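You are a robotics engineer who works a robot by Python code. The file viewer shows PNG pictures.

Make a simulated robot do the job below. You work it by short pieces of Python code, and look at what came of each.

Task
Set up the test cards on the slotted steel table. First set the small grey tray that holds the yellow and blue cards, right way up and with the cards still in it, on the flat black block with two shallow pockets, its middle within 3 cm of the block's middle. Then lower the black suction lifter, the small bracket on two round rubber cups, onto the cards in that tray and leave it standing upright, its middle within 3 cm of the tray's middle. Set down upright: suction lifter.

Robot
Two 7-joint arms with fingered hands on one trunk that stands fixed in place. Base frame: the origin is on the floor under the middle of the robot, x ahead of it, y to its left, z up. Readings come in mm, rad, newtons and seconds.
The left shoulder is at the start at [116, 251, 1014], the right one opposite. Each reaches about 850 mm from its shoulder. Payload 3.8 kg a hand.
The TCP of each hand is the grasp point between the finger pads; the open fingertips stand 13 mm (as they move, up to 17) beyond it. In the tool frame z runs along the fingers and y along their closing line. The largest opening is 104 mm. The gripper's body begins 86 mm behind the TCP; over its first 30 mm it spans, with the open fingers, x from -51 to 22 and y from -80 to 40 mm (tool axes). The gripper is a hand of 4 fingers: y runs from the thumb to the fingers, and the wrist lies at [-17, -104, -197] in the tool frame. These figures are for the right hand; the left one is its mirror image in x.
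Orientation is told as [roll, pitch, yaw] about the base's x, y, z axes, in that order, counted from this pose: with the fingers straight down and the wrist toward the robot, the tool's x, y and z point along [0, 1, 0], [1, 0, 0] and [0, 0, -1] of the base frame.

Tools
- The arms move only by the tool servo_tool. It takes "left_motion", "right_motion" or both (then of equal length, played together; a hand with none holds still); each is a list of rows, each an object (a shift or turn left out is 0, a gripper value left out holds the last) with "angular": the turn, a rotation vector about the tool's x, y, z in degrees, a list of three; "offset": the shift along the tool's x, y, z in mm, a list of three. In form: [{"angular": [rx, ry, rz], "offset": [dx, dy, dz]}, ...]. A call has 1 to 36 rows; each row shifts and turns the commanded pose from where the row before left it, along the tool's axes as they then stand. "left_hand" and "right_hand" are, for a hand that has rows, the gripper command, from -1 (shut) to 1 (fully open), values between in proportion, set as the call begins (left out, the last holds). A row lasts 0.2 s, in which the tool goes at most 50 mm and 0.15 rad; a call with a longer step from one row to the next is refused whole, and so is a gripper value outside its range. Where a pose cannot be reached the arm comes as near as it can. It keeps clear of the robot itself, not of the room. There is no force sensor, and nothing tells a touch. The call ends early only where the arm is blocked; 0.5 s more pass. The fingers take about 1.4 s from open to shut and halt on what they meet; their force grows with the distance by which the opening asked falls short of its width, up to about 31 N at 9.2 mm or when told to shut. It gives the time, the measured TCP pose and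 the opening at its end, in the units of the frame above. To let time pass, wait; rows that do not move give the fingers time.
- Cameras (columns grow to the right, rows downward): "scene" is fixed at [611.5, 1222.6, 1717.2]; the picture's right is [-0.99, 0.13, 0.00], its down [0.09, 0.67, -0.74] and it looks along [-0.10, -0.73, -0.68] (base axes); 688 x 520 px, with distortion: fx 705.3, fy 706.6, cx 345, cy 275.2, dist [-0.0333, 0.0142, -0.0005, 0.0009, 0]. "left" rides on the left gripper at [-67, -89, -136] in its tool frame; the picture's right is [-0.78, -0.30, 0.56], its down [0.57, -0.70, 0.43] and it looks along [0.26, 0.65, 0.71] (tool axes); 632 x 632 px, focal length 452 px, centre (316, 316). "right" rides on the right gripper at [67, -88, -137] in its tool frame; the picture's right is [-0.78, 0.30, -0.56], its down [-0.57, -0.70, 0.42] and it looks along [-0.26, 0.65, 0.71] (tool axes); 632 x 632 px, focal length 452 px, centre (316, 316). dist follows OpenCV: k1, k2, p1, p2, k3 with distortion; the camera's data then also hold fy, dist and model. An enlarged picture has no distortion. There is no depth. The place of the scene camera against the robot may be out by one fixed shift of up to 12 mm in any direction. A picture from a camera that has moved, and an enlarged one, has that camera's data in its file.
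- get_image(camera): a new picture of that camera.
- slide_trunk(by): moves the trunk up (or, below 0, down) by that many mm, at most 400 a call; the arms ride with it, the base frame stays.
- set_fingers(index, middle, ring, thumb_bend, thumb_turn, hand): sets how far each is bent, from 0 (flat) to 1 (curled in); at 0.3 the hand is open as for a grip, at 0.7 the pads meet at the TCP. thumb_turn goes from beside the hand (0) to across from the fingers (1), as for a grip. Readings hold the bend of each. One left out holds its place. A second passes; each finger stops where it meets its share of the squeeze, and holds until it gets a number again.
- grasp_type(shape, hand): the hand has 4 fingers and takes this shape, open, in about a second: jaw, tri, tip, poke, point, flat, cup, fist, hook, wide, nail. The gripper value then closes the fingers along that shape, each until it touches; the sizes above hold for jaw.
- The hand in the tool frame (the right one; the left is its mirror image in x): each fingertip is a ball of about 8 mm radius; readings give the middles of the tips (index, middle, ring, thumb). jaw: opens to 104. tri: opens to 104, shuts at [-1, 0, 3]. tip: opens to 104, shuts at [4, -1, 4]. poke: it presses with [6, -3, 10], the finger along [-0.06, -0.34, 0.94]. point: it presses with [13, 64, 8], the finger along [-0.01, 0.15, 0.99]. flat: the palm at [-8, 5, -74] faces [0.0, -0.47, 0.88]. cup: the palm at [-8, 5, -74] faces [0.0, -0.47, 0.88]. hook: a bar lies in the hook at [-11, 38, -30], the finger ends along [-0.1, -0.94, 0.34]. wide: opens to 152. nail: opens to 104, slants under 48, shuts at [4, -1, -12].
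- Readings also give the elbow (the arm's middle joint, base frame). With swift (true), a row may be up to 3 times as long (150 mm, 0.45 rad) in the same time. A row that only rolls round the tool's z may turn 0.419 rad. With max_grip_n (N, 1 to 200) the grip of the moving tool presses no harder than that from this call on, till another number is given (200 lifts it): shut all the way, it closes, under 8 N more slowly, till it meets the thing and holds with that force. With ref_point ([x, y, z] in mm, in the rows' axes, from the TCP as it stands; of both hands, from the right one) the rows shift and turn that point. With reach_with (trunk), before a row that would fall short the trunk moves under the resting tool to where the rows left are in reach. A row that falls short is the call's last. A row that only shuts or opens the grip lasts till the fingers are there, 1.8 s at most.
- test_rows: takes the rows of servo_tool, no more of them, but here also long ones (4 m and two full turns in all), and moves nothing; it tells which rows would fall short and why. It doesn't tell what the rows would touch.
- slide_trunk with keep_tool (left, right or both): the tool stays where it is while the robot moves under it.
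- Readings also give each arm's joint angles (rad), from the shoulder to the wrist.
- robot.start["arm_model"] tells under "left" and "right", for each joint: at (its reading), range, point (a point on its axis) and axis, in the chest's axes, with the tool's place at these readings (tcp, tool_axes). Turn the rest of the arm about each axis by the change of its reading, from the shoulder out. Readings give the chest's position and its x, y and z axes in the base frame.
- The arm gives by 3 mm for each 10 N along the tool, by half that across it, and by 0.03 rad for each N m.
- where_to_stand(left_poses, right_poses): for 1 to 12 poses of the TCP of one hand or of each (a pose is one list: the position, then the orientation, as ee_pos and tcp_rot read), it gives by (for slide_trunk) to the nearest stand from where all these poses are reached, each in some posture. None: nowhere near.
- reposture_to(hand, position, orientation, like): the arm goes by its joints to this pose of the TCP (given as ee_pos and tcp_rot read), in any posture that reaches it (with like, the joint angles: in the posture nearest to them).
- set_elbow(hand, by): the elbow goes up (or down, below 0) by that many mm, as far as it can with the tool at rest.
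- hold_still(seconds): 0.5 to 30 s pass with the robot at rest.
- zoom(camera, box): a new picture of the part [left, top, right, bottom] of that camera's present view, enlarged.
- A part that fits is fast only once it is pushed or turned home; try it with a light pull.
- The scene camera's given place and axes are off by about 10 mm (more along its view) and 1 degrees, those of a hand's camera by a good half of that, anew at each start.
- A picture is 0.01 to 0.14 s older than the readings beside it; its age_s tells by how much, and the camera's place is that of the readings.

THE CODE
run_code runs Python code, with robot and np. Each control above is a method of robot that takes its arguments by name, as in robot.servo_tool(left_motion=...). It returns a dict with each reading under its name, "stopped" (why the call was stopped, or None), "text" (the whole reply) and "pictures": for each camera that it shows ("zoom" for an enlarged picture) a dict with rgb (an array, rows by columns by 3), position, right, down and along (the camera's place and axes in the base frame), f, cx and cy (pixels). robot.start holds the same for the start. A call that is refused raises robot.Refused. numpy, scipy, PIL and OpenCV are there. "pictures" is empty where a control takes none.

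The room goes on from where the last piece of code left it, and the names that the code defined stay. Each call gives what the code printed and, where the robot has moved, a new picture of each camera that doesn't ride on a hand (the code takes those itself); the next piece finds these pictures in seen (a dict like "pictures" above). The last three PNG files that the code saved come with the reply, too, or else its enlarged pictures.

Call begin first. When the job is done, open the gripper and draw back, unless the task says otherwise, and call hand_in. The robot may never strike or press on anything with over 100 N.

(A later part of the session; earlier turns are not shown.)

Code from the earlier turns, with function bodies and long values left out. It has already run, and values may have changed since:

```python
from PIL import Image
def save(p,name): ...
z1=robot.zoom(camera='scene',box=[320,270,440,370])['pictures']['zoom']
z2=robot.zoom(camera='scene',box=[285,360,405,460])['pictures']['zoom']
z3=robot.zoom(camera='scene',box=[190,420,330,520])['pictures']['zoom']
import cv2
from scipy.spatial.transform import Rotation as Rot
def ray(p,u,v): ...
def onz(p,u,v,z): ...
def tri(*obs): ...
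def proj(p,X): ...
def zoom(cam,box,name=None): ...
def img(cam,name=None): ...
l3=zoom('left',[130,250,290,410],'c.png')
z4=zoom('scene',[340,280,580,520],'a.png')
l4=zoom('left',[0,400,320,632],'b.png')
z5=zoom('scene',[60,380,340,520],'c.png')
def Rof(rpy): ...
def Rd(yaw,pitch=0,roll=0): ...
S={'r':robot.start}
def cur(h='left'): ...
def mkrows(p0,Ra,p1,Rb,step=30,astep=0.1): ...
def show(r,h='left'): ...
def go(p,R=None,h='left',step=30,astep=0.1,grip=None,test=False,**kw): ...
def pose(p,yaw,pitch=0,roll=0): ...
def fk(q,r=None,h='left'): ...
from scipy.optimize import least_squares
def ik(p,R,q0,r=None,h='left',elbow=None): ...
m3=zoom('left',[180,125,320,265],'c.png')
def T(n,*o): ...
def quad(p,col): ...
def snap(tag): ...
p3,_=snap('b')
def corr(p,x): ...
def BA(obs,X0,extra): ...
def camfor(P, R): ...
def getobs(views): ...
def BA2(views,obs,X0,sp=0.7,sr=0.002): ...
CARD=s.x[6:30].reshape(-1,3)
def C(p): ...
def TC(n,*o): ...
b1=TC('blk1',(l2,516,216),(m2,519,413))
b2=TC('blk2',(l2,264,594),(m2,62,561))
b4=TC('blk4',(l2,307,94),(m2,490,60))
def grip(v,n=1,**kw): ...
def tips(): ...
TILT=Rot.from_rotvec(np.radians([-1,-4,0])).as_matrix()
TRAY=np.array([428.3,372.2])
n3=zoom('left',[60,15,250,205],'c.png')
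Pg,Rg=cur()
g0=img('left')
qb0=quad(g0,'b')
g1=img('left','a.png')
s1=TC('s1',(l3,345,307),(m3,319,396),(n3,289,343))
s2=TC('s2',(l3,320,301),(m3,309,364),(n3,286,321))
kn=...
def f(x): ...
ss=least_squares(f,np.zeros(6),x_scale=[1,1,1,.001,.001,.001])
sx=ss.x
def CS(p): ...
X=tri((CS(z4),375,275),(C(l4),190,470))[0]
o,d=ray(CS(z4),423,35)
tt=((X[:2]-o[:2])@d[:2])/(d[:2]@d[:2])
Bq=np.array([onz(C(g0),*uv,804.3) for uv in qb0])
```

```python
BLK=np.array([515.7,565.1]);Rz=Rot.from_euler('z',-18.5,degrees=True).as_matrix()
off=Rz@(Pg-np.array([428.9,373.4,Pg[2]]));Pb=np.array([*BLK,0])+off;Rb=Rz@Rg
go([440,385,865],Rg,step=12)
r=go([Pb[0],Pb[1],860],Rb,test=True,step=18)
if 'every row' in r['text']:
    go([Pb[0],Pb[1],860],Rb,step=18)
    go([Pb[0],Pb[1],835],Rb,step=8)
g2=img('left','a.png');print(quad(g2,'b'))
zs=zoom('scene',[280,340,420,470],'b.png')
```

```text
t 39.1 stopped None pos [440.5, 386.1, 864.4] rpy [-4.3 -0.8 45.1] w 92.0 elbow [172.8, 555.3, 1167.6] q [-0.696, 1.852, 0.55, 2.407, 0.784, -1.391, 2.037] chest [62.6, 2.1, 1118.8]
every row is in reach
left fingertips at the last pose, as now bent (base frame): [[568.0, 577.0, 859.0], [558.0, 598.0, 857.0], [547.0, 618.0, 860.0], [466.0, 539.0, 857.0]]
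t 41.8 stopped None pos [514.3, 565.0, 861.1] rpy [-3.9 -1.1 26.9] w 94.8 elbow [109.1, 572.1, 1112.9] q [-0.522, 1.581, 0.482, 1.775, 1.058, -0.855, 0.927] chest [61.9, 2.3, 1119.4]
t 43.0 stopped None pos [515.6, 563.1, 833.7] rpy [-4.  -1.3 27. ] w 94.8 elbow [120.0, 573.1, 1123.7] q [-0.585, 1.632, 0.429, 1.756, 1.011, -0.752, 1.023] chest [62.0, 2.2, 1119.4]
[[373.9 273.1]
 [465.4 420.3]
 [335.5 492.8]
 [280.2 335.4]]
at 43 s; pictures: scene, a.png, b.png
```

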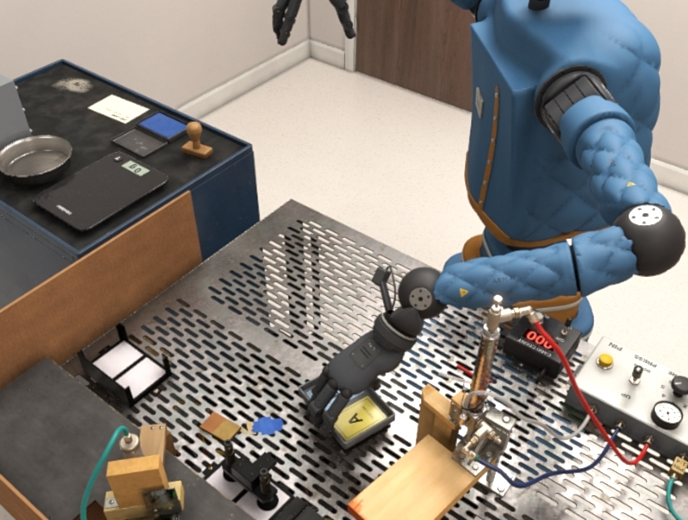

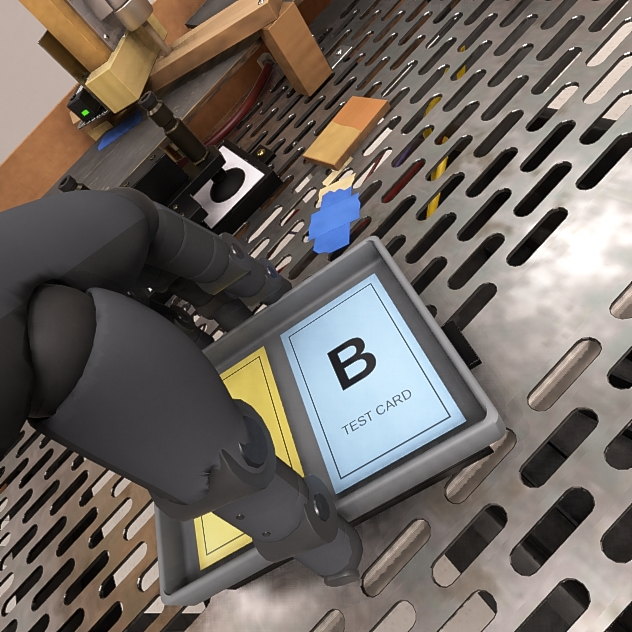

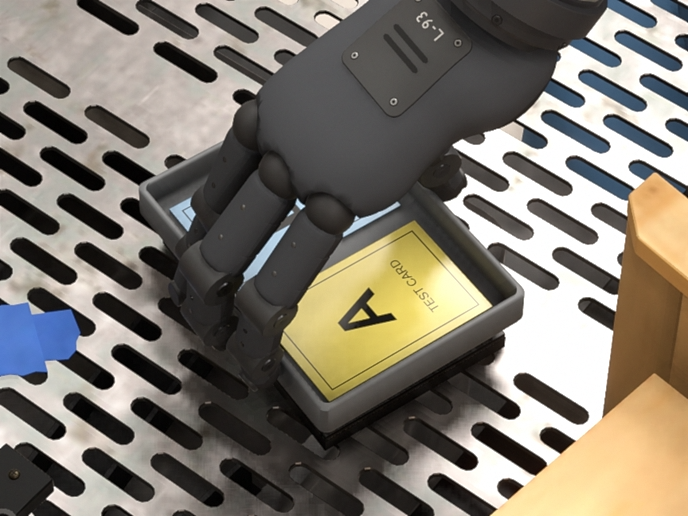

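```python
go([Pb[0],Pb[1],825],Rb,step=4);g=img('left');print(quad(g,'b').ravel())
go([Pb[0],Pb[1],821.5],Rb,step=2);g=img('left','a.png');print(quad(g,'b').ravel(),S['r']['left_fingertips'])
zs=zoom('scene',[280,340,420,470],'b.png')
```

```text
t 43.9 stopped None pos [516.5, 563.0, 827.5] rpy [-3.9 -1.2 26.6] w 95.3 elbow [122.6, 572.7, 1124.6] q [-0.609, 1.651, 0.415, 1.742, 1.007, -0.71, 1.037] chest [61.9, 2.1, 1119.4]
[374.9 275.5 464.  424.7 333.3 495.3 280.6 336.7]
t 45.0 stopped None pos [516.7, 564.4, 824.1] rpy [-4.  -1.8 26.5] w 94.0 elbow [122.6, 572.7, 1124.6] q [-0.618, 1.651, 0.412, 1.742, 0.988, -0.695, 1.058] chest [62.0, 0.6, 1118.4]
[375.2 274.7 466.6 423.8 335.3 497.9 281.5 338.1] [[-11.8, 52.8, 4.3], [10.0, 52.5, 4.0], [33.9, 52.7, 0.9], [0.4, -57.2, 2.2]]
at 45 s; pictures: scene, a.png, b.png
```

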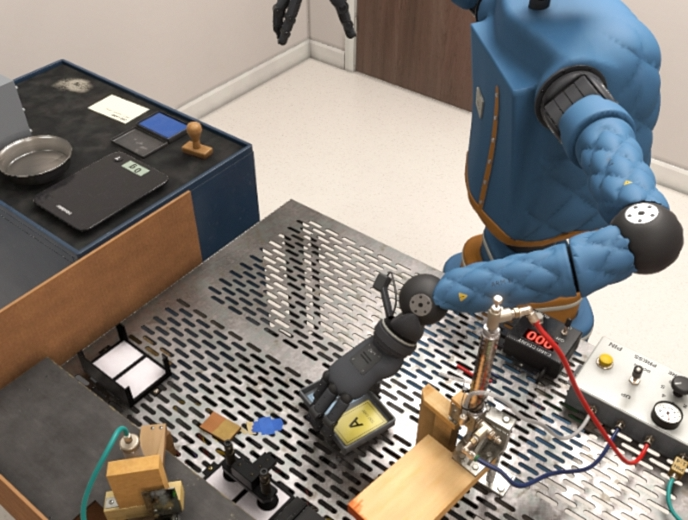

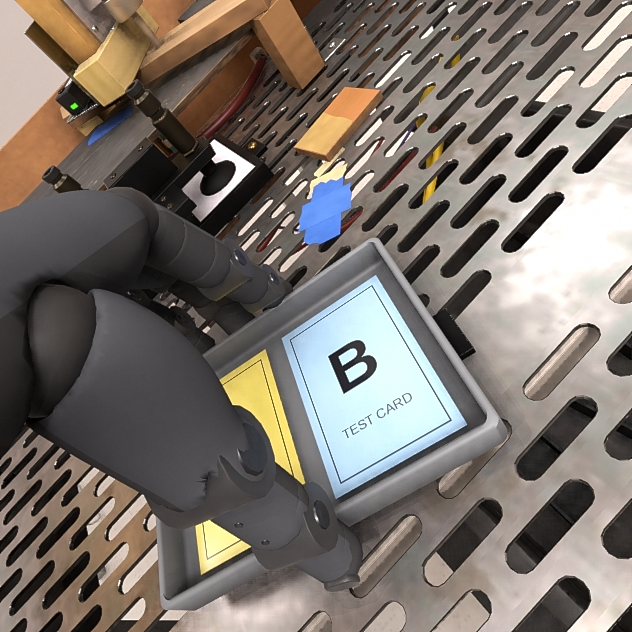

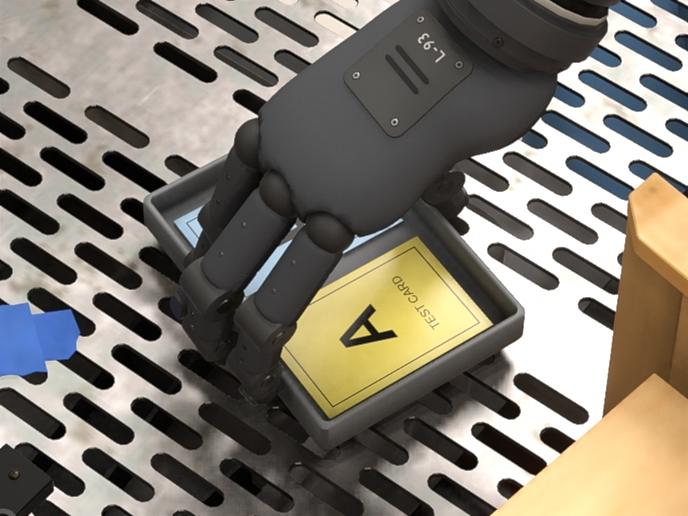

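```python
def cardpose(p,q):
    c=C(p);L=np.array([[38,-25.3,0],[-38,-25.3,0],[-38,25.3,0],[38,25.3,0]])
    def f(x): 
        X=Rot.from_euler('xyz',x[3:]).apply(L)+x[:3]
        return np.concatenate([proj(c,a)-b for a,b in zip(X,q)])
    X=np.array([onz(c,*uv,810) for uv in q]);d=X[0]-X[1]
    s=least_squares(f,[*X.mean(0),0,0,np.arctan2(d[1],d[0])],x_scale=[1,1,1,.01,.01,.01]);return s.x[:3],np.degrees(s.x[3:])
print(cardpose(g0,qb0),cardpose(g,quad(g,'b')))
P,R=cur();go(P+[0,0,-2.5],R,step=2);g=img('left','a.png');print(cardpose(g,quad(g,'b')),quad(g,'b').ravel())
```

```text
(array([450.4, 352.6, 803.3]), array([ 0.1, -0.3, 45.4])) (array([530.3, 536.9, 813.9]), array([-0.1,  0.1, 26.7]))
t 45.9 stopped None pos [517.8, 561.8, 823.6] rpy [-4.  -1.9 26.5] w 91.9 elbow [125.4, 569.9, 1123.8] q [-0.625, 1.66, 0.408, 1.737, 0.986, -0.684, 1.066] chest [61.5, 0.2, 1118.4]
(array([529.8, 536.7, 812.7]), array([-0.1,  0.1, 26.5])) [374.8 275.  465.5 425.2 334.1 498.5 280.9 338.4]
at 46 s; pictures: scene, a.png
```

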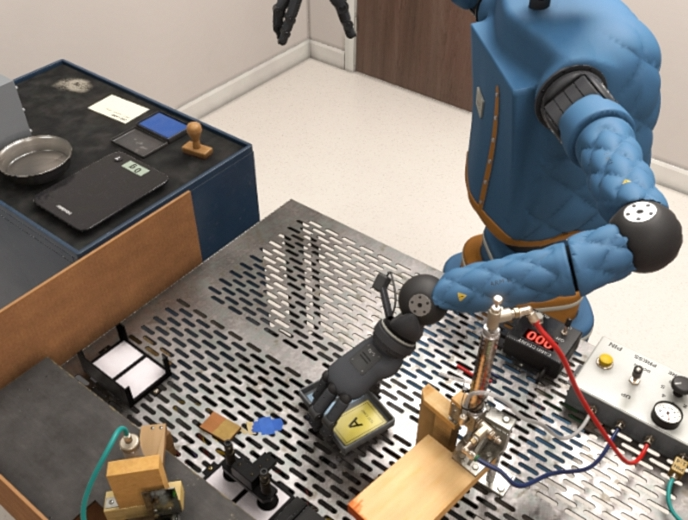

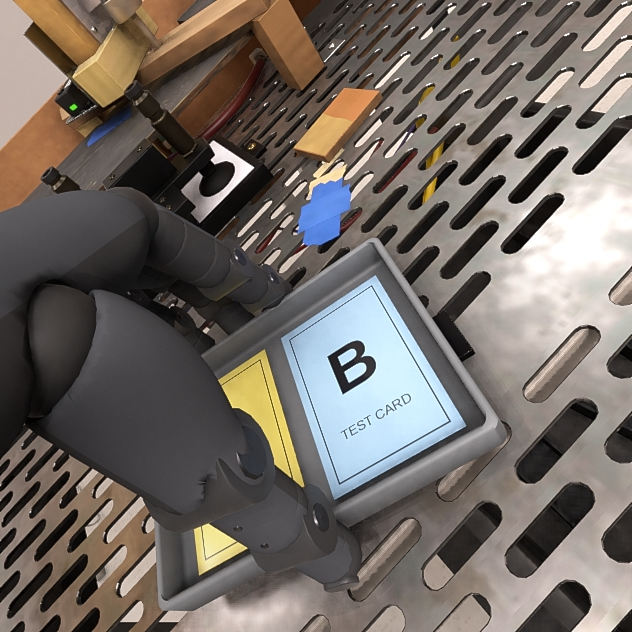

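```python
P,R=cur();go(P+[0,0,-2],R,step=2);g=img('left');print(cardpose(g,quad(g,'b')))
grip(0.5,n=6);g=img('left','a.png');print(cardpose(g,quad(g,'b')))
P,R=cur();go(P+[0,0,40],R,step=10)
go([505,535,930],Rd(30),step=20)
g3=img('left','b.png')
zs=zoom('scene',[280,340,420,470],'c.png')
```

```text
t 46.6 stopped None pos [517.7, 561.7, 823.1] rpy [-4.1 -2.  26.5] w 91.7 elbow [125.4, 572.5, 1124.9] q [-0.62, 1.649, 0.415, 1.742, 0.984, -0.693, 1.058] chest [60.8, 1.6, 1117.3]
(array([530.3, 536.1, 814.1]), array([-0.1, -0.1, 26.6]))
grip 0.5 w 111.6 [[-12.8, 60.6, 1.8], [10.8, 65.3, 1.1], [35.8, 63.8, -1.8], [0.7, -64.9, -2.9]] [0.28, 0.27, 0.27, 0.15, 0.97] [515.9, 565.2, 815.5]
(array([529.3, 535.7, 813.3]), array([-0.1, -0. , 26.5]))
t 50.4 stopped None pos [515.7, 562.7, 855.5] rpy [-4.  -1.1 26.5] w 111.6 elbow [113.0, 572.5, 1110.4] q [-0.51, 1.588, 0.457, 1.77, 1.059, -0.838, 0.927] chest [63.6, 1.3, 1117.8]
t 51.9 stopped None pos [505.5, 534.9, 929.9] rpy [-0.1  0.2 30.3] w 111.6 elbow [116.9, 572.7, 1125.7] q [-0.367, 1.609, 0.546, 1.909, 1.084, -1.187, 0.986] chest [63.5, 1.1, 1117.8]
at 52 s; pictures: scene, a.png, b.png, c.png
```

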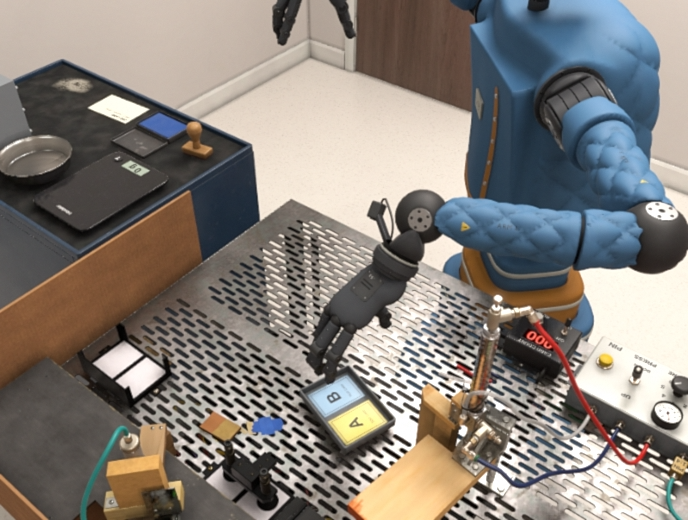

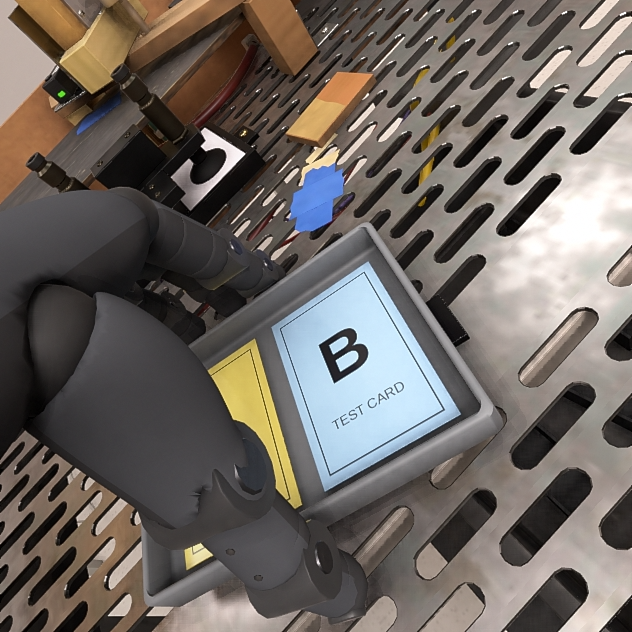

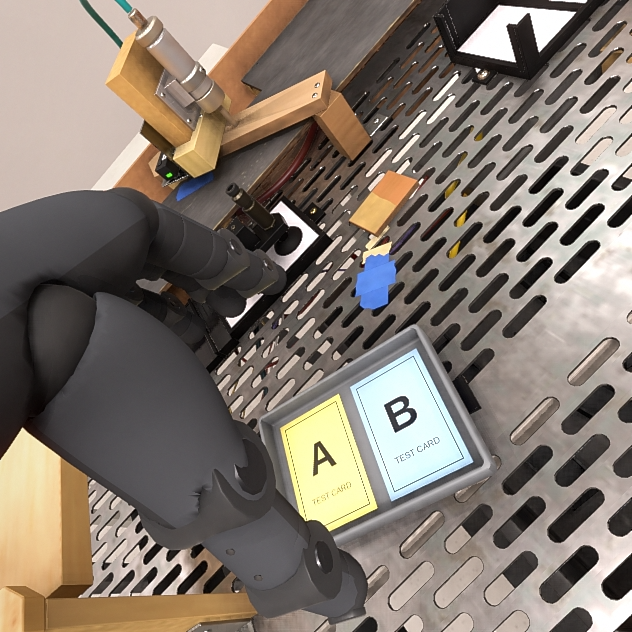

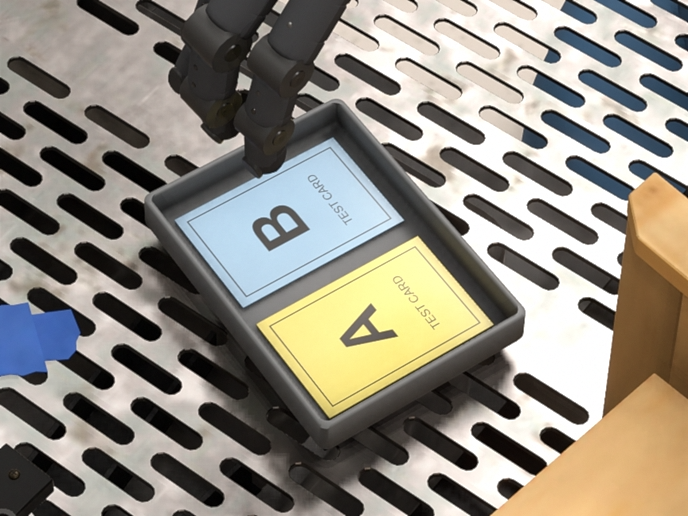

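```python
r=robot.slide_trunk(by=-100,keep_tool='left');S['r']=r;show(r)
r=robot.grasp_type(shape='tri',hand='left');S['r']=r;print(r['left_width'],r['left_fingertips'],r['left_bend'])
grip(-0.15,n=6)
for P,a in [([560,590,960],(60,0,0)),([570,610,950],(55,10,0)),([590,640,960],(45,10,0)),([560,660,980],(35,0,0))]:
    c=camfor(P,Rd(*a));q,e,pts=ik(np.array(P,float),Rd(*a),np.array(S['r']['left_joint angles']))
    print(P,a,proj(C(c),[670,683,850]),np.array2string(q,precision=2),round(e,1),pts[3],pts[5])
img('left','a.png')
```

```text
t 54.1 stopped None pos [505.7, 535.1, 929.8] rpy [-0.1  0.2 30.1] w 111.6 elbow [137.0, 574.6, 1016.9] q [-0.19, 1.531, 0.848, 1.962, 1.197, -1.527, 0.829] chest [99.6, 2.1, 1020.2]
97.2 [[-11.3, 59.7, 2.6], [10.8, 59.9, 4.4], [29.4, -7.2, -51.5], [0.7, -60.1, 0.3]] [0.3, 0.3, 0.93, 0.35, 0.98]
grip -0.15 w 43.8 [[-10.5, 29.4, 5.0], [11.7, 30.0, 4.2], [29.5, -6.3, -53.9], [0.2, -30.6, 3.2]] [0.53, 0.53, 0.95, 0.54, 1.0] [505.8, 535.0, 929.4]
[560, 590, 960] (60, 0, 0) [374.8 257. ] [-0.38  1.88  0.83  1.58  1.21 -1.54  1.25] 0.0 [ 202.6  551.1 1100.8] [ 493.3  508.  1156.5]
[570, 610, 950] (55, 10, 0) [344.4 242.8] [-0.48  1.95  0.87  1.3   1.43 -1.47  0.98] 0.0 [ 223.5  542.3 1107.1] [ 516.9  563.3 1161.6]
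[590, 640, 960] (45, 10, 0) [353.8 292.9] [-0.58  2.01  0.93  1.06  1.53 -1.37  0.64] 0.0 [ 245.6  532.  1110.6] [ 529.6  603.3 1171.7]
[560, 660, 980] (35, 0, 0) [400.1 303.2] [-0.34  1.8   0.87  1.31  1.38 -1.3   0.52] 0.0 [ 185.2  559.5 1085.4] [ 464.9  613.9 1176.5]
at 58 s; pictures: scene, a.png
```

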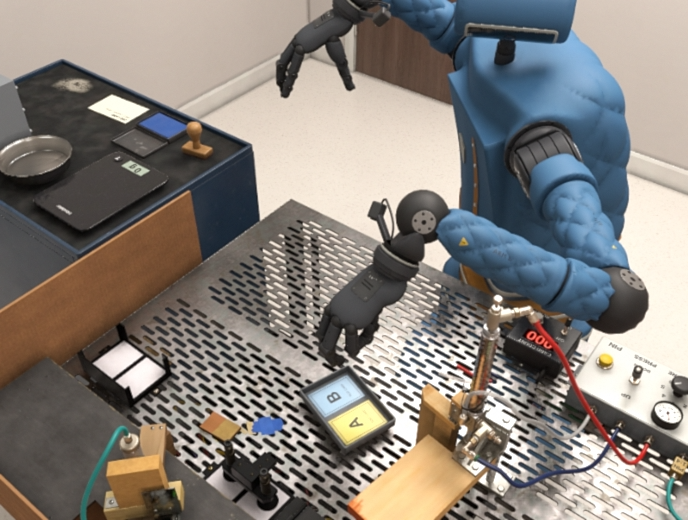

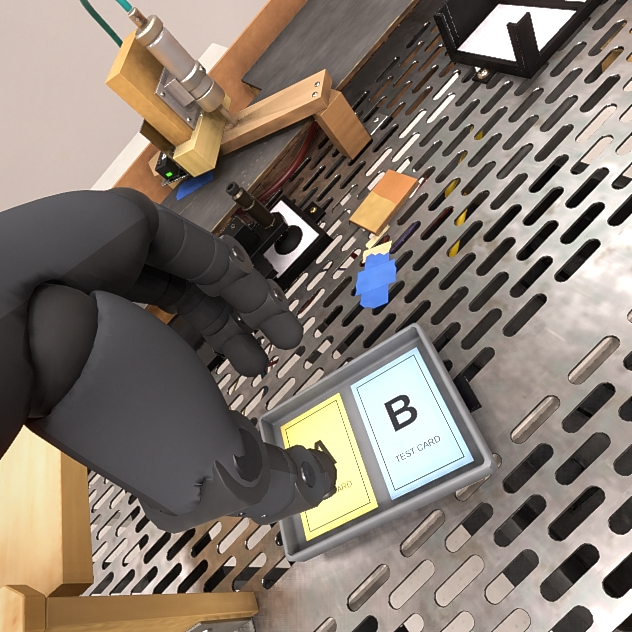

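```python
go([560,590,960],Rd(60),step=25)
h1=img('left');k1=zoom('left',[270,150,480,360],'a.png')
go([605,650,960],Rd(45,5),step=25)
h2=img('left','c.png');uv=proj(C(h2),[670,683,850]);k2=zoom('left',[uv[0]-130,uv[1]-130,uv[0]+130,uv[1]+130],'b.png')
```

```text
t 59.4 stopped None pos [558.2, 591.3, 961.6] rpy [-0.3  0.  60.4] w 43.7 elbow [195.9, 552.3, 1101.8] q [-0.339, 1.871, 0.815, 1.607, 1.206, -1.555, 1.258] chest [100.5, 2.6, 1019.6]
t 60.7 stopped None pos [606.4, 649.0, 960.7] rpy [ 0.   5.  44.5] w 43.7 elbow [242.0, 532.5, 1114.9] q [-0.52, 2.014, 0.853, 1.094, 1.497, -1.281, 0.67] chest [100.7, 2.7, 1019.5]
at 61 s; pictures: scene, a.png, c.png, b.png
```

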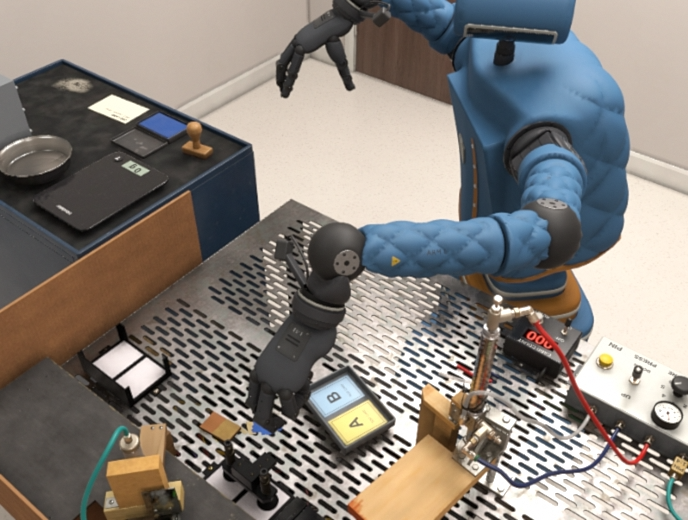

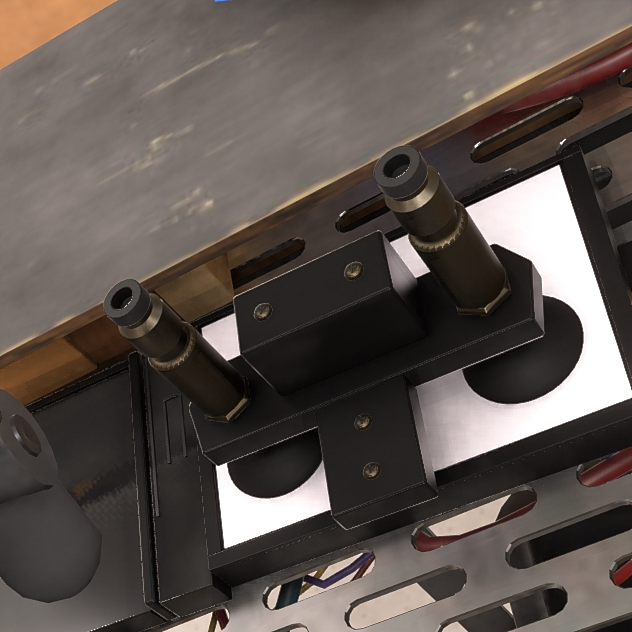

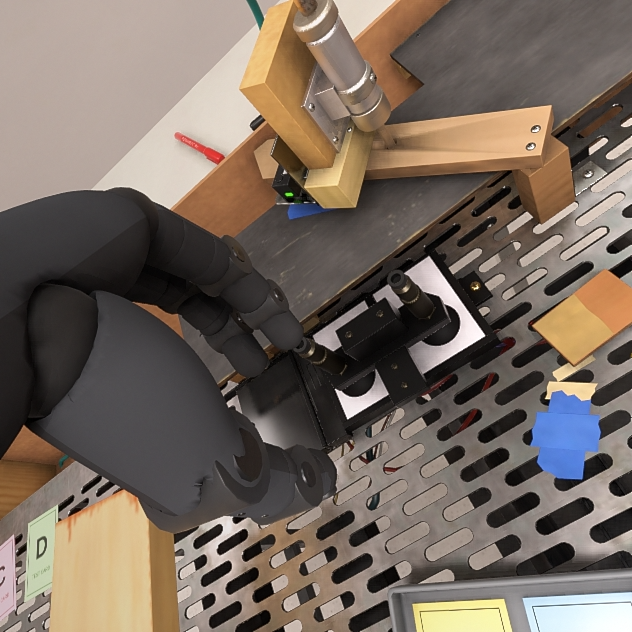

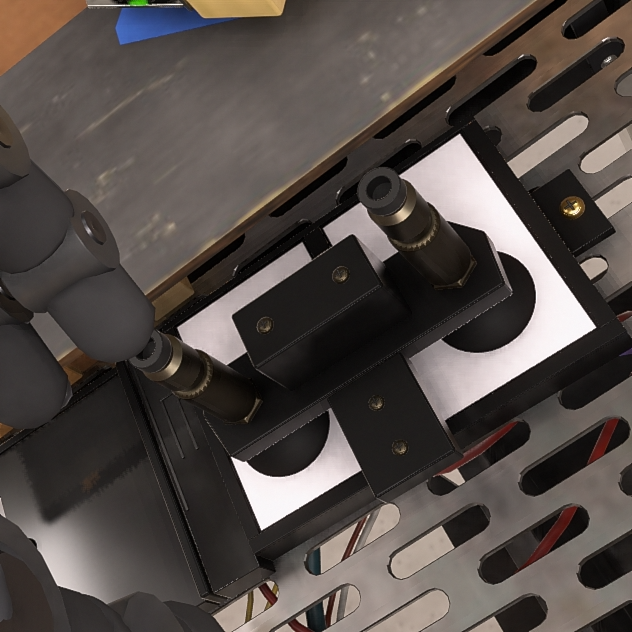

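```python
def TA(n,*o): return T(n,*[((CS(p) if abs(p['position'][1]-1222.6)<1 else C(p)),u,v) for p,u,v in o])
s3=TA('s3',(m3,270,227),(n3,256,195),(k1,353,270),(k2,340,274),(z3,245,231))
s4=TA('s4',(m3,201,286),(n3,194,249),(k1,262,312),(k2,264,325),(z3,305,279))
TA('s1',(m3,319,396),(n3,289,343),(k1,372,470),(k2,400,447),(z3,378,206))
pR=TA('postR',(m3,266,101),(k1,398,165),(k2,379,187),(z3,187,123));pL=TA('postL',(m3,62,280),(k1,122,298),(z3,363,264))
c=[TA('top far R',(m3,291,194),(k1,381,230),(k2,354,235)),TA('top near R',(m3,303,227),(k1,392,286),(k2,383,288)),TA('top near L',(m3,188,326),(k1,241,357),(k2,255,370)),TA('top far L',(m3,179,289),(k1,233,297),(k2,231,314))]
TA('blk bottom near R',(m3,355,278),(k1,427,335),(k2,409,312));TA('blk bottom near L',(m3,245,375),(k1,285,397),(k2,287,389))
w=[TA('white far R',(m3,477,152),(k1,558,165),(k2,460,134),(n3,476,182)),TA('white far L',(k1,202,326),(k2,177,328))]
LC=np.mean(c,0);print(LC,(pR+pL)/2,np.degrees(np.arctan2(*(pL-pR)[[1,0]])),np.degrees(np.arctan2(*(s4-s3)[[1,0]])))
def loc(X): return Rot.from_euler('z',-44,degrees=True).apply(X-[LC[0],LC[1],0])
zc=w[0][2]
for n,p,uv in [('cupR near',k1,(520,403)),('cupR right',k1,(583,332)),('cupL near',k1,(272,497)),('cupL left',k1,(228,465))]: print(n,loc(onz(C(p),*uv,zc+1)))
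# shelf edge from the crossing of planes
def plane(p,a,b):
    o,d1=ray(p,*a);_,d2=ray(p,*b);n=np.cross(d1,d2);n/=np.linalg.norm(n);return n,n@o
n1,d1=plane(C(k1),(0,357),(632,24));n2,d2=plane(CS(z5),(10,62),(590,516))
for y in (-60,0,60):
    u=np.array([-np.sin(np.radians(44)),np.cos(np.radians(44)),0]);X=np.linalg.solve([n1,n2,u],[d1,d2,u@LC+y]);print('shelf edge',loc(X))
print('sensor',loc(TA('led',(h2,290,195),(h1,*proj(C(h1),[740,740,930])))) if 0 else '')
print(loc(TA('led',(h2,290,195),(g3,169,175),(z5,283,458))),loc(TA('wood corner',(h2,356,207),(g3,213,174))),loc(TA('arm screw',(h2,531,146),(g3,316,96))))
```

```text
s3 [678.6 673.9 861.6] [0.5 0.2 0.5 0.5 0.3]
s4 [662.2 691.4 861.7] [0.4 0.1 0.4 0.4 0.2]
s1 [641.9 656.3 839.5] [0.6 0.3 0.5 0.5 0.2]
postR [691.5 655.  888.8] [0.7 0.6 0.5 0. ]
postL [644.8 705.7 888.9] [0.4 0.5 0.2]
top far R [690.2 673.9 860.3] [0.7 0.9 0.6]
top near R [677.  661.4 861.3] [0.4 1.  0.7]
top near L [650.4 690.8 860.4] [0.2 0.3 0.2]
top far L [664.4 704.1 859.6] [0.4 0.6 0.6]
blk bottom near R [677.5 662.5 840.1] [0.1 0.2 0.1]
blk bottom near L [651.7 692.8 837.7] [0.2 0.5 0.4]
white far R [743.7 674.3 813. ] [0.6 0.7 0.4 0.3]
white far L [668.3 749.5 819.1] [0.4 0.4]
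[670.5 682.5 860.4] [668.2 680.4 888.8] 132.6273180730883 133.13745758037464
cupR near [-18.6 -30.4 814. ]
cupR right [ -6.2 -49.4 814. ]
cupL near [-16.7  38.1 814. ]
cupL left [ -1.2  49.6 814. ]
shelf edge [ 42.7 -60.  850.2]
shelf edge [ 41.6   0.  850. ]
shelf edge [ 40.4  60.  849.9]
sensor 
led [760.  768.2 877.3] [1.2 1.2 0.4]
wood corner [752.3 714.6 865.6] [2.5 2.5]
arm screw [788.2 604.3 867.7] [0.1 0.1]
[123.9  -0.6 877.3] [ 81.1 -33.8 865.6] [  30.3 -138.   867.7]
at 61 s; pictures: none, as the robot has not moved
```

```python
for n,a,b in [('plate top far',(240,88),(107,80)),('plate top near',(266,2),(133,35)),('cyl bottom',(372,117),(211,101)),('cyl top',(303,2),(140,20)),('wood top corner',(333,186),(196,158))]:
    print(loc(TA(n,(h2,*a),(g3,*b))))
LC=np.array([670.4,682.6])
def path(wps,h='left',step=25):
    p0,Ra=cur(h);rows=[]
    for p,R in wps:
        rows+=mkrows(p0,Ra,np.array(p,float),R,step);p0,Ra=np.array(p,float),R
    return rows
for pit in (0,-5,-10):
    R=Rd(43,pit);print(pit,robot.test_rows(left_motion=path([([*LC,925],R),([*LC,856],R)]))['text'])
    for z in (925,856):
        q,e,pts=ik(np.array([*LC,z]),R,np.array(S['r']['left_joint angles']));print(np.array2string(q,precision=2),round(e,1),pts[3],pts[5])
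```

```text
plate top far [762.2 731.3 973.6] [0.9 0.9]
[ 99.9 -28.6 973.6]
plate top near [843.7 751.9 965.1] [3.1 3.1]
[172.8 -70.5 965.1]
cyl bottom [793.9 693.3 904.3] [0.4 0.4]
[ 96.3 -77.9 904.3]
cyl top [802.9 698.6 980.3] [0.7 0.7]
[106.5 -80.4 980.3]
wood top corner [760.7 725.4 881.8] [0.5 0.5]
[ 94.6 -31.8 881.8]
0 every row is in reach
left fingertips at the last pose, as now bent (base frame): [[698.0, 697.0, 851.0], [684.0, 712.0, 851.0], [644.0, 700.0, 909.0], [647.0, 662.0, 852.0]]
[-0.86  2.21  0.95  0.66  1.65 -1.04  0.47] 0.0 [ 313.4  496.5 1092.7] [ 582.6  623.7 1121.5]
[-0.95  2.16  0.91  0.76  1.63 -0.91  0.57] 0.0 [ 307.5  507.4 1068.5] [ 582.6  623.7 1052.5]
-5 every row is in reach
left fingertips at the last pose, as now bent (base frame): [[698.0, 697.0, 853.0], [684.0, 712.0, 853.0], [641.0, 697.0, 908.0], [647.0, 662.0, 849.0]]
[-0.77  2.13  0.88  0.86  1.51 -0.96  0.63] 0.0 [ 288.5  513.4 1096.8] [ 570.4  612.3 1111.7]
[-0.88  2.09  0.84  0.93  1.47 -0.83  0.74] 0.0 [ 287.4  520.2 1073.4] [ 570.4  612.3 1042.7]
-10 every row is in reach
left fingertips at the last pose, as now bent (base frame): [[698.0, 697.0, 856.0], [684.0, 712.0, 856.0], [637.0, 694.0, 907.0], [648.0, 663.0, 846.0]]
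[-0.71  2.07  0.83  1.02  1.36 -0.9   0.78] 0.0 [ 269.7  525.1 1096.1] [ 558.8  601.5 1100.4]
[-0.83  2.04  0.81  1.06  1.29 -0.78  0.92] 0.0 [ 271.5  529.7 1073.4] [ 558.8  601.5 1031.4]
at 61 s; pictures: scene
```

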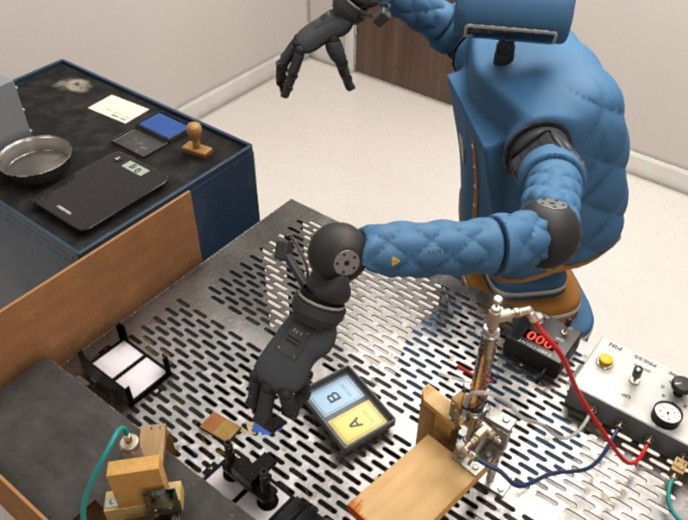

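```python
grip(-0.28,n=4)
RL=Rd(43,-2)
go([645,662,935],RL,step=20)
go([*LC,912],RL,step=12);print(tips())
def overlay(name,zt=None,pts=()):
    p=img('left');im=cv2.resize(p['rgb'],(1264,1264),interpolation=cv2.INTER_CUBIC);q=C(p)
    for X in tips()[[0,1,3]]:
        for z,col in ((X[2],(0,255,0)),(zt,(255,0,0))):
            if z is None: continue
            Y=np.array([X[0],X[1],z]);uv=proj(q,Y)*2+.5;cv2.circle(im,tuple(int(round(a)) for a in uv),int(2*452*8/np.linalg.norm(Y-q['position'])),col,1)
    for X in pts: cv2.circle(im,tuple(int(round(a)) for a in proj(q,X)*2+.5),3,(255,0,255),-1)
    Image.fromarray(im[260:1160,260:1160]).save(name);return p
overlay('a.png',852,[s3,s4,pR,pL,s1])
zs=zoom('scene',[170,360,350,520],'b.png')
```

```text
grip -0.28 w 37.4 [[-9.5, 26.2, 4.0], [11.5, 26.4, 4.0], [29.5, -6.3, -53.9], [0.1, -27.2, 3.5]] [0.56, 0.56, 0.95, 0.56, 1.0] [606.3, 648.6, 960.6]
t 62.9 stopped None pos [643.9, 663.3, 933.7] rpy [-0.2 -1.8 43.3] w 37.4 elbow [259.9, 528.1, 1105.6] q [-0.63, 2.046, 0.841, 1.052, 1.457, -1.077, 0.709] chest [100.8, 2.7, 1019.5]
t 64.1 stopped None pos [672.1, 682.0, 911.7] rpy [ 0.  -2.1 42.8] w 37.4 elbow [295.6, 508.6, 1095.9] q [-0.801, 2.15, 0.883, 0.803, 1.588, -0.983, 0.571] chest [101.0, 2.7, 1019.5]
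[[697.9 692.9 908.6]
 [683.8 708.5 908.7]
 [646.  698.  965.3]
 [652.2 663.7 907.2]]
at 64 s; pictures: scene, a.png, b.png
```

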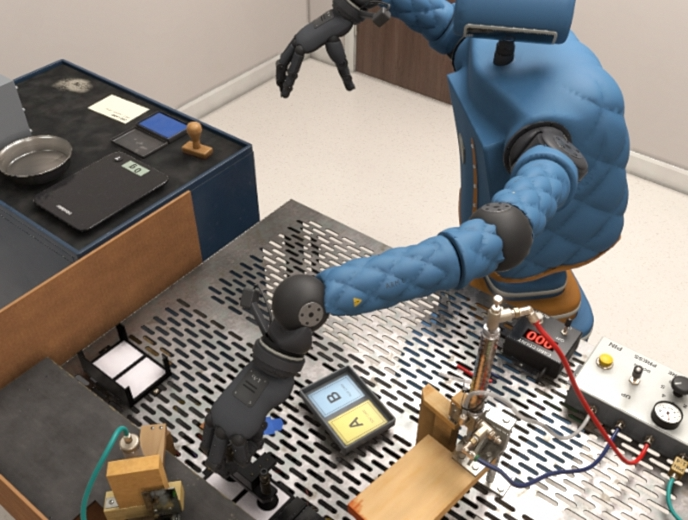

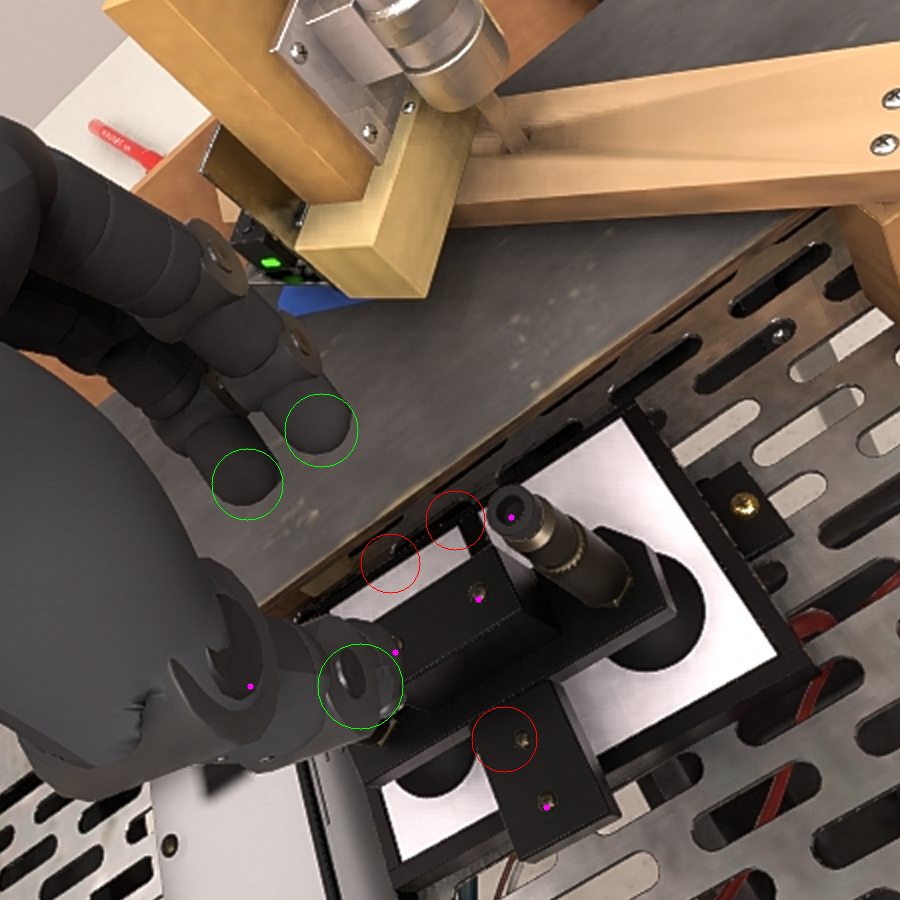

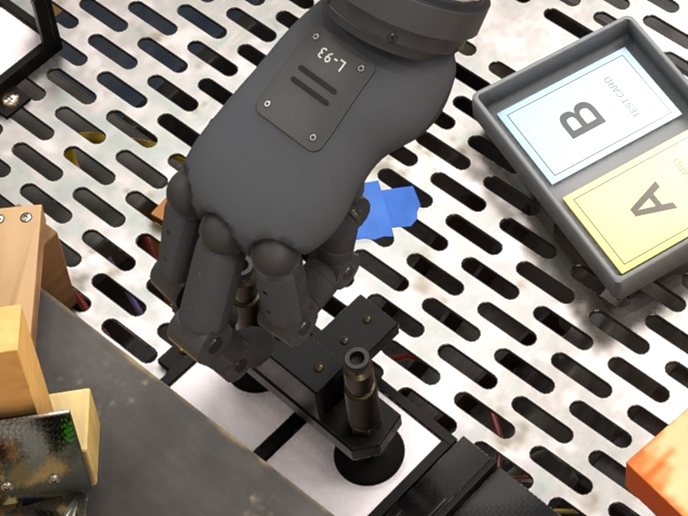

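```python
go([LC[0]-0.5,LC[1]-0.5,870],RL,step=8);print(tips())
overlay('a.png',852,[s3,s4,pR,pL,s1])
zs=zoom('scene',[200,400,320,520],'b.png')
```

```text
t 66.1 stopped None pos [669.0, 683.3, 870.2] rpy [ 0.  -2.1 42.8] w 37.4 elbow [290.0, 512.4, 1079.7] q [-0.848, 2.114, 0.855, 0.874, 1.559, -0.902, 0.644] chest [100.9, 2.7, 1019.5]
[[694.8 694.2 867.1]
 [680.7 709.8 867.2]
 [642.9 699.3 923.8]
 [649.1 665.  865.7]]
at 66 s; pictures: scene, a.png, b.png
```

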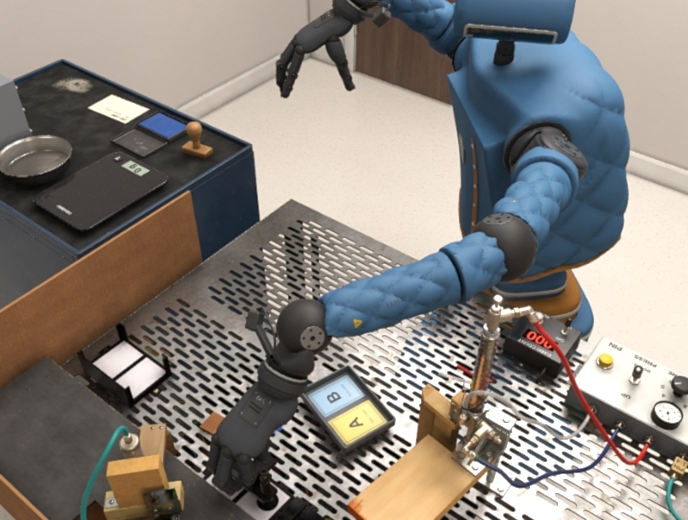

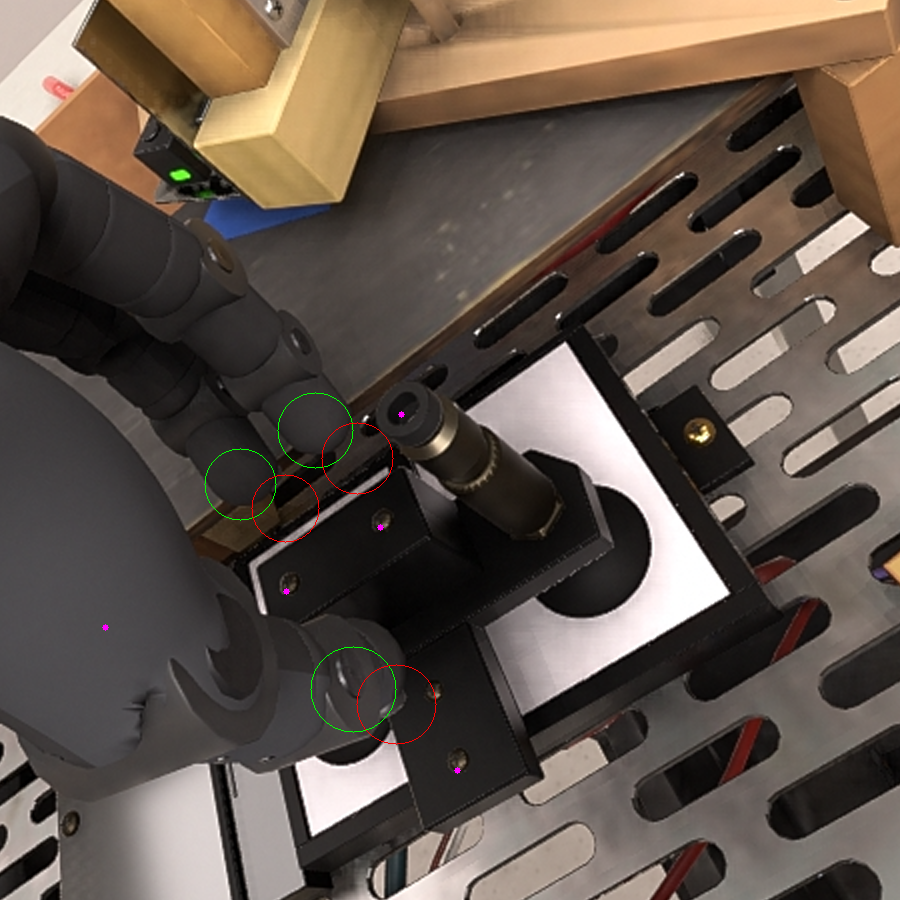

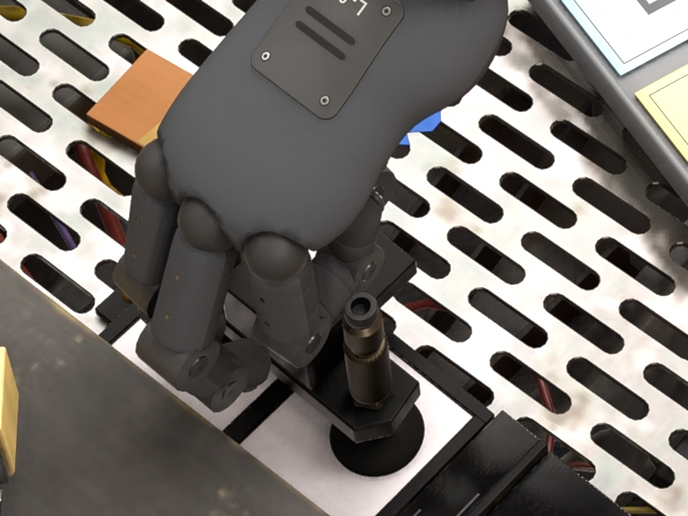

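```python
go([LC[0]+0.2,LC[1]-0.5,856],RL,step=5);print(tips())
zoom('scene',[200,400,320,520],'c.png')
grip(-1,n=6,max_grip_n=18);print(tips())
o0=overlay('a.png',None,[s3,s4,pR,pL,s1]);PL,RLg=cur()
zs=zoom('scene',[200,400,320,520],'b.png')
```

```text
t 67.0 stopped None pos [670.1, 681.1, 858.0] rpy [ 0.1 -2.1 43.3] w 37.4 elbow [290.8, 516.1, 1077.0] q [-0.869, 2.115, 0.845, 0.883, 1.55, -0.88, 0.677] chest [100.6, 2.5, 1019.6]
[[695.8 692.2 854.9]
 [681.5 707.7 855. ]
 [644.  696.9 911.7]
 [650.3 662.6 853.5]]
grip -1 w 14.4 [[-8.1, 13.6, 3.2], [10.8, 13.8, 3.4], [30.2, -7.2, -61.8], [-0.3, -16.1, 1.5]] [0.66, 0.66, 1.0, 0.64, 1.0] [670.9, 679.7, 857.9]
[[686.4 683.2 855.2]
 [673.6 697.1 855. ]
 [643.4 695.2 919.4]
 [659.4 668.5 855.8]]
at 69 s; pictures: scene, c.png, a.png, b.png
```

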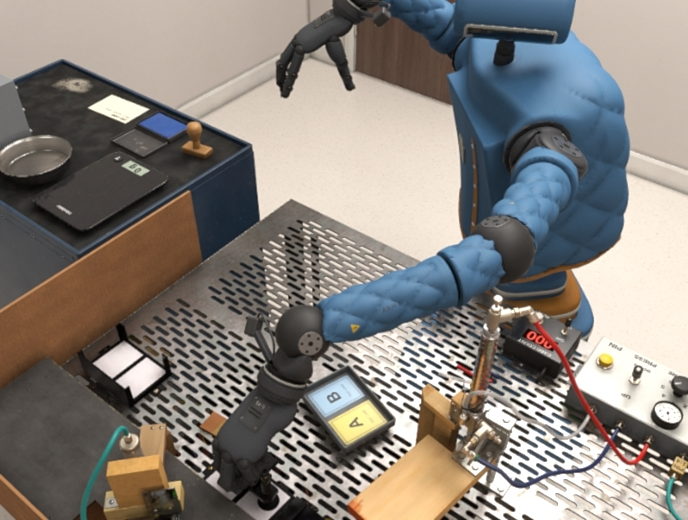

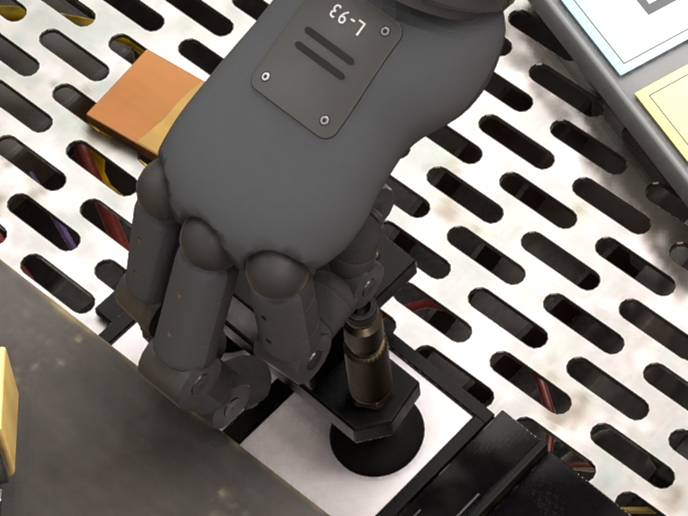

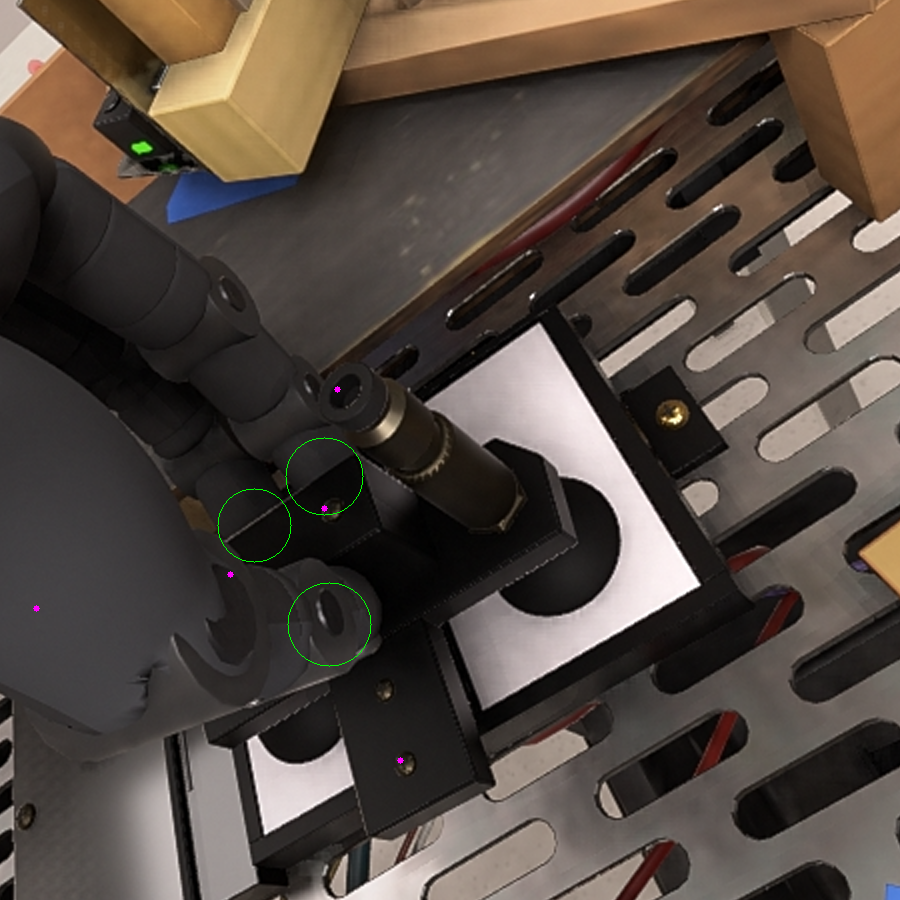

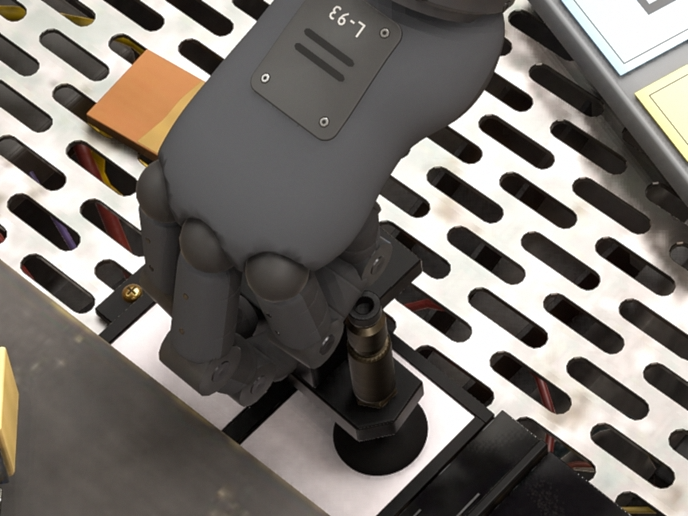

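```python
kb=zoom('left',[200,290,470,560],'c.png')
go(PL+[0,0,12],RLg,step=4);print(S['r']['left_fingertips'])
ka=zoom('left',[200,290,470,560],'a.png')
zs=zoom('scene',[200,400,320,520],'b.png')
```

```text
t 70.4 stopped None pos [669.6, 680.9, 869.1] rpy [ 0.1 -2.1 43.3] w 14.5 elbow [292.7, 516.0, 1080.8] q [-0.846, 2.115, 0.848, 0.88, 1.553, -0.902, 0.663] chest [100.9, 2.7, 1019.5]
[[-8.5, 14.4, 4.2], [10.8, 13.8, 3.4], [28.9, -4.8, -64.1], [-0.7, -14.3, 2.4]]
at 70 s; pictures: scene, c.png, a.png, b.png
```

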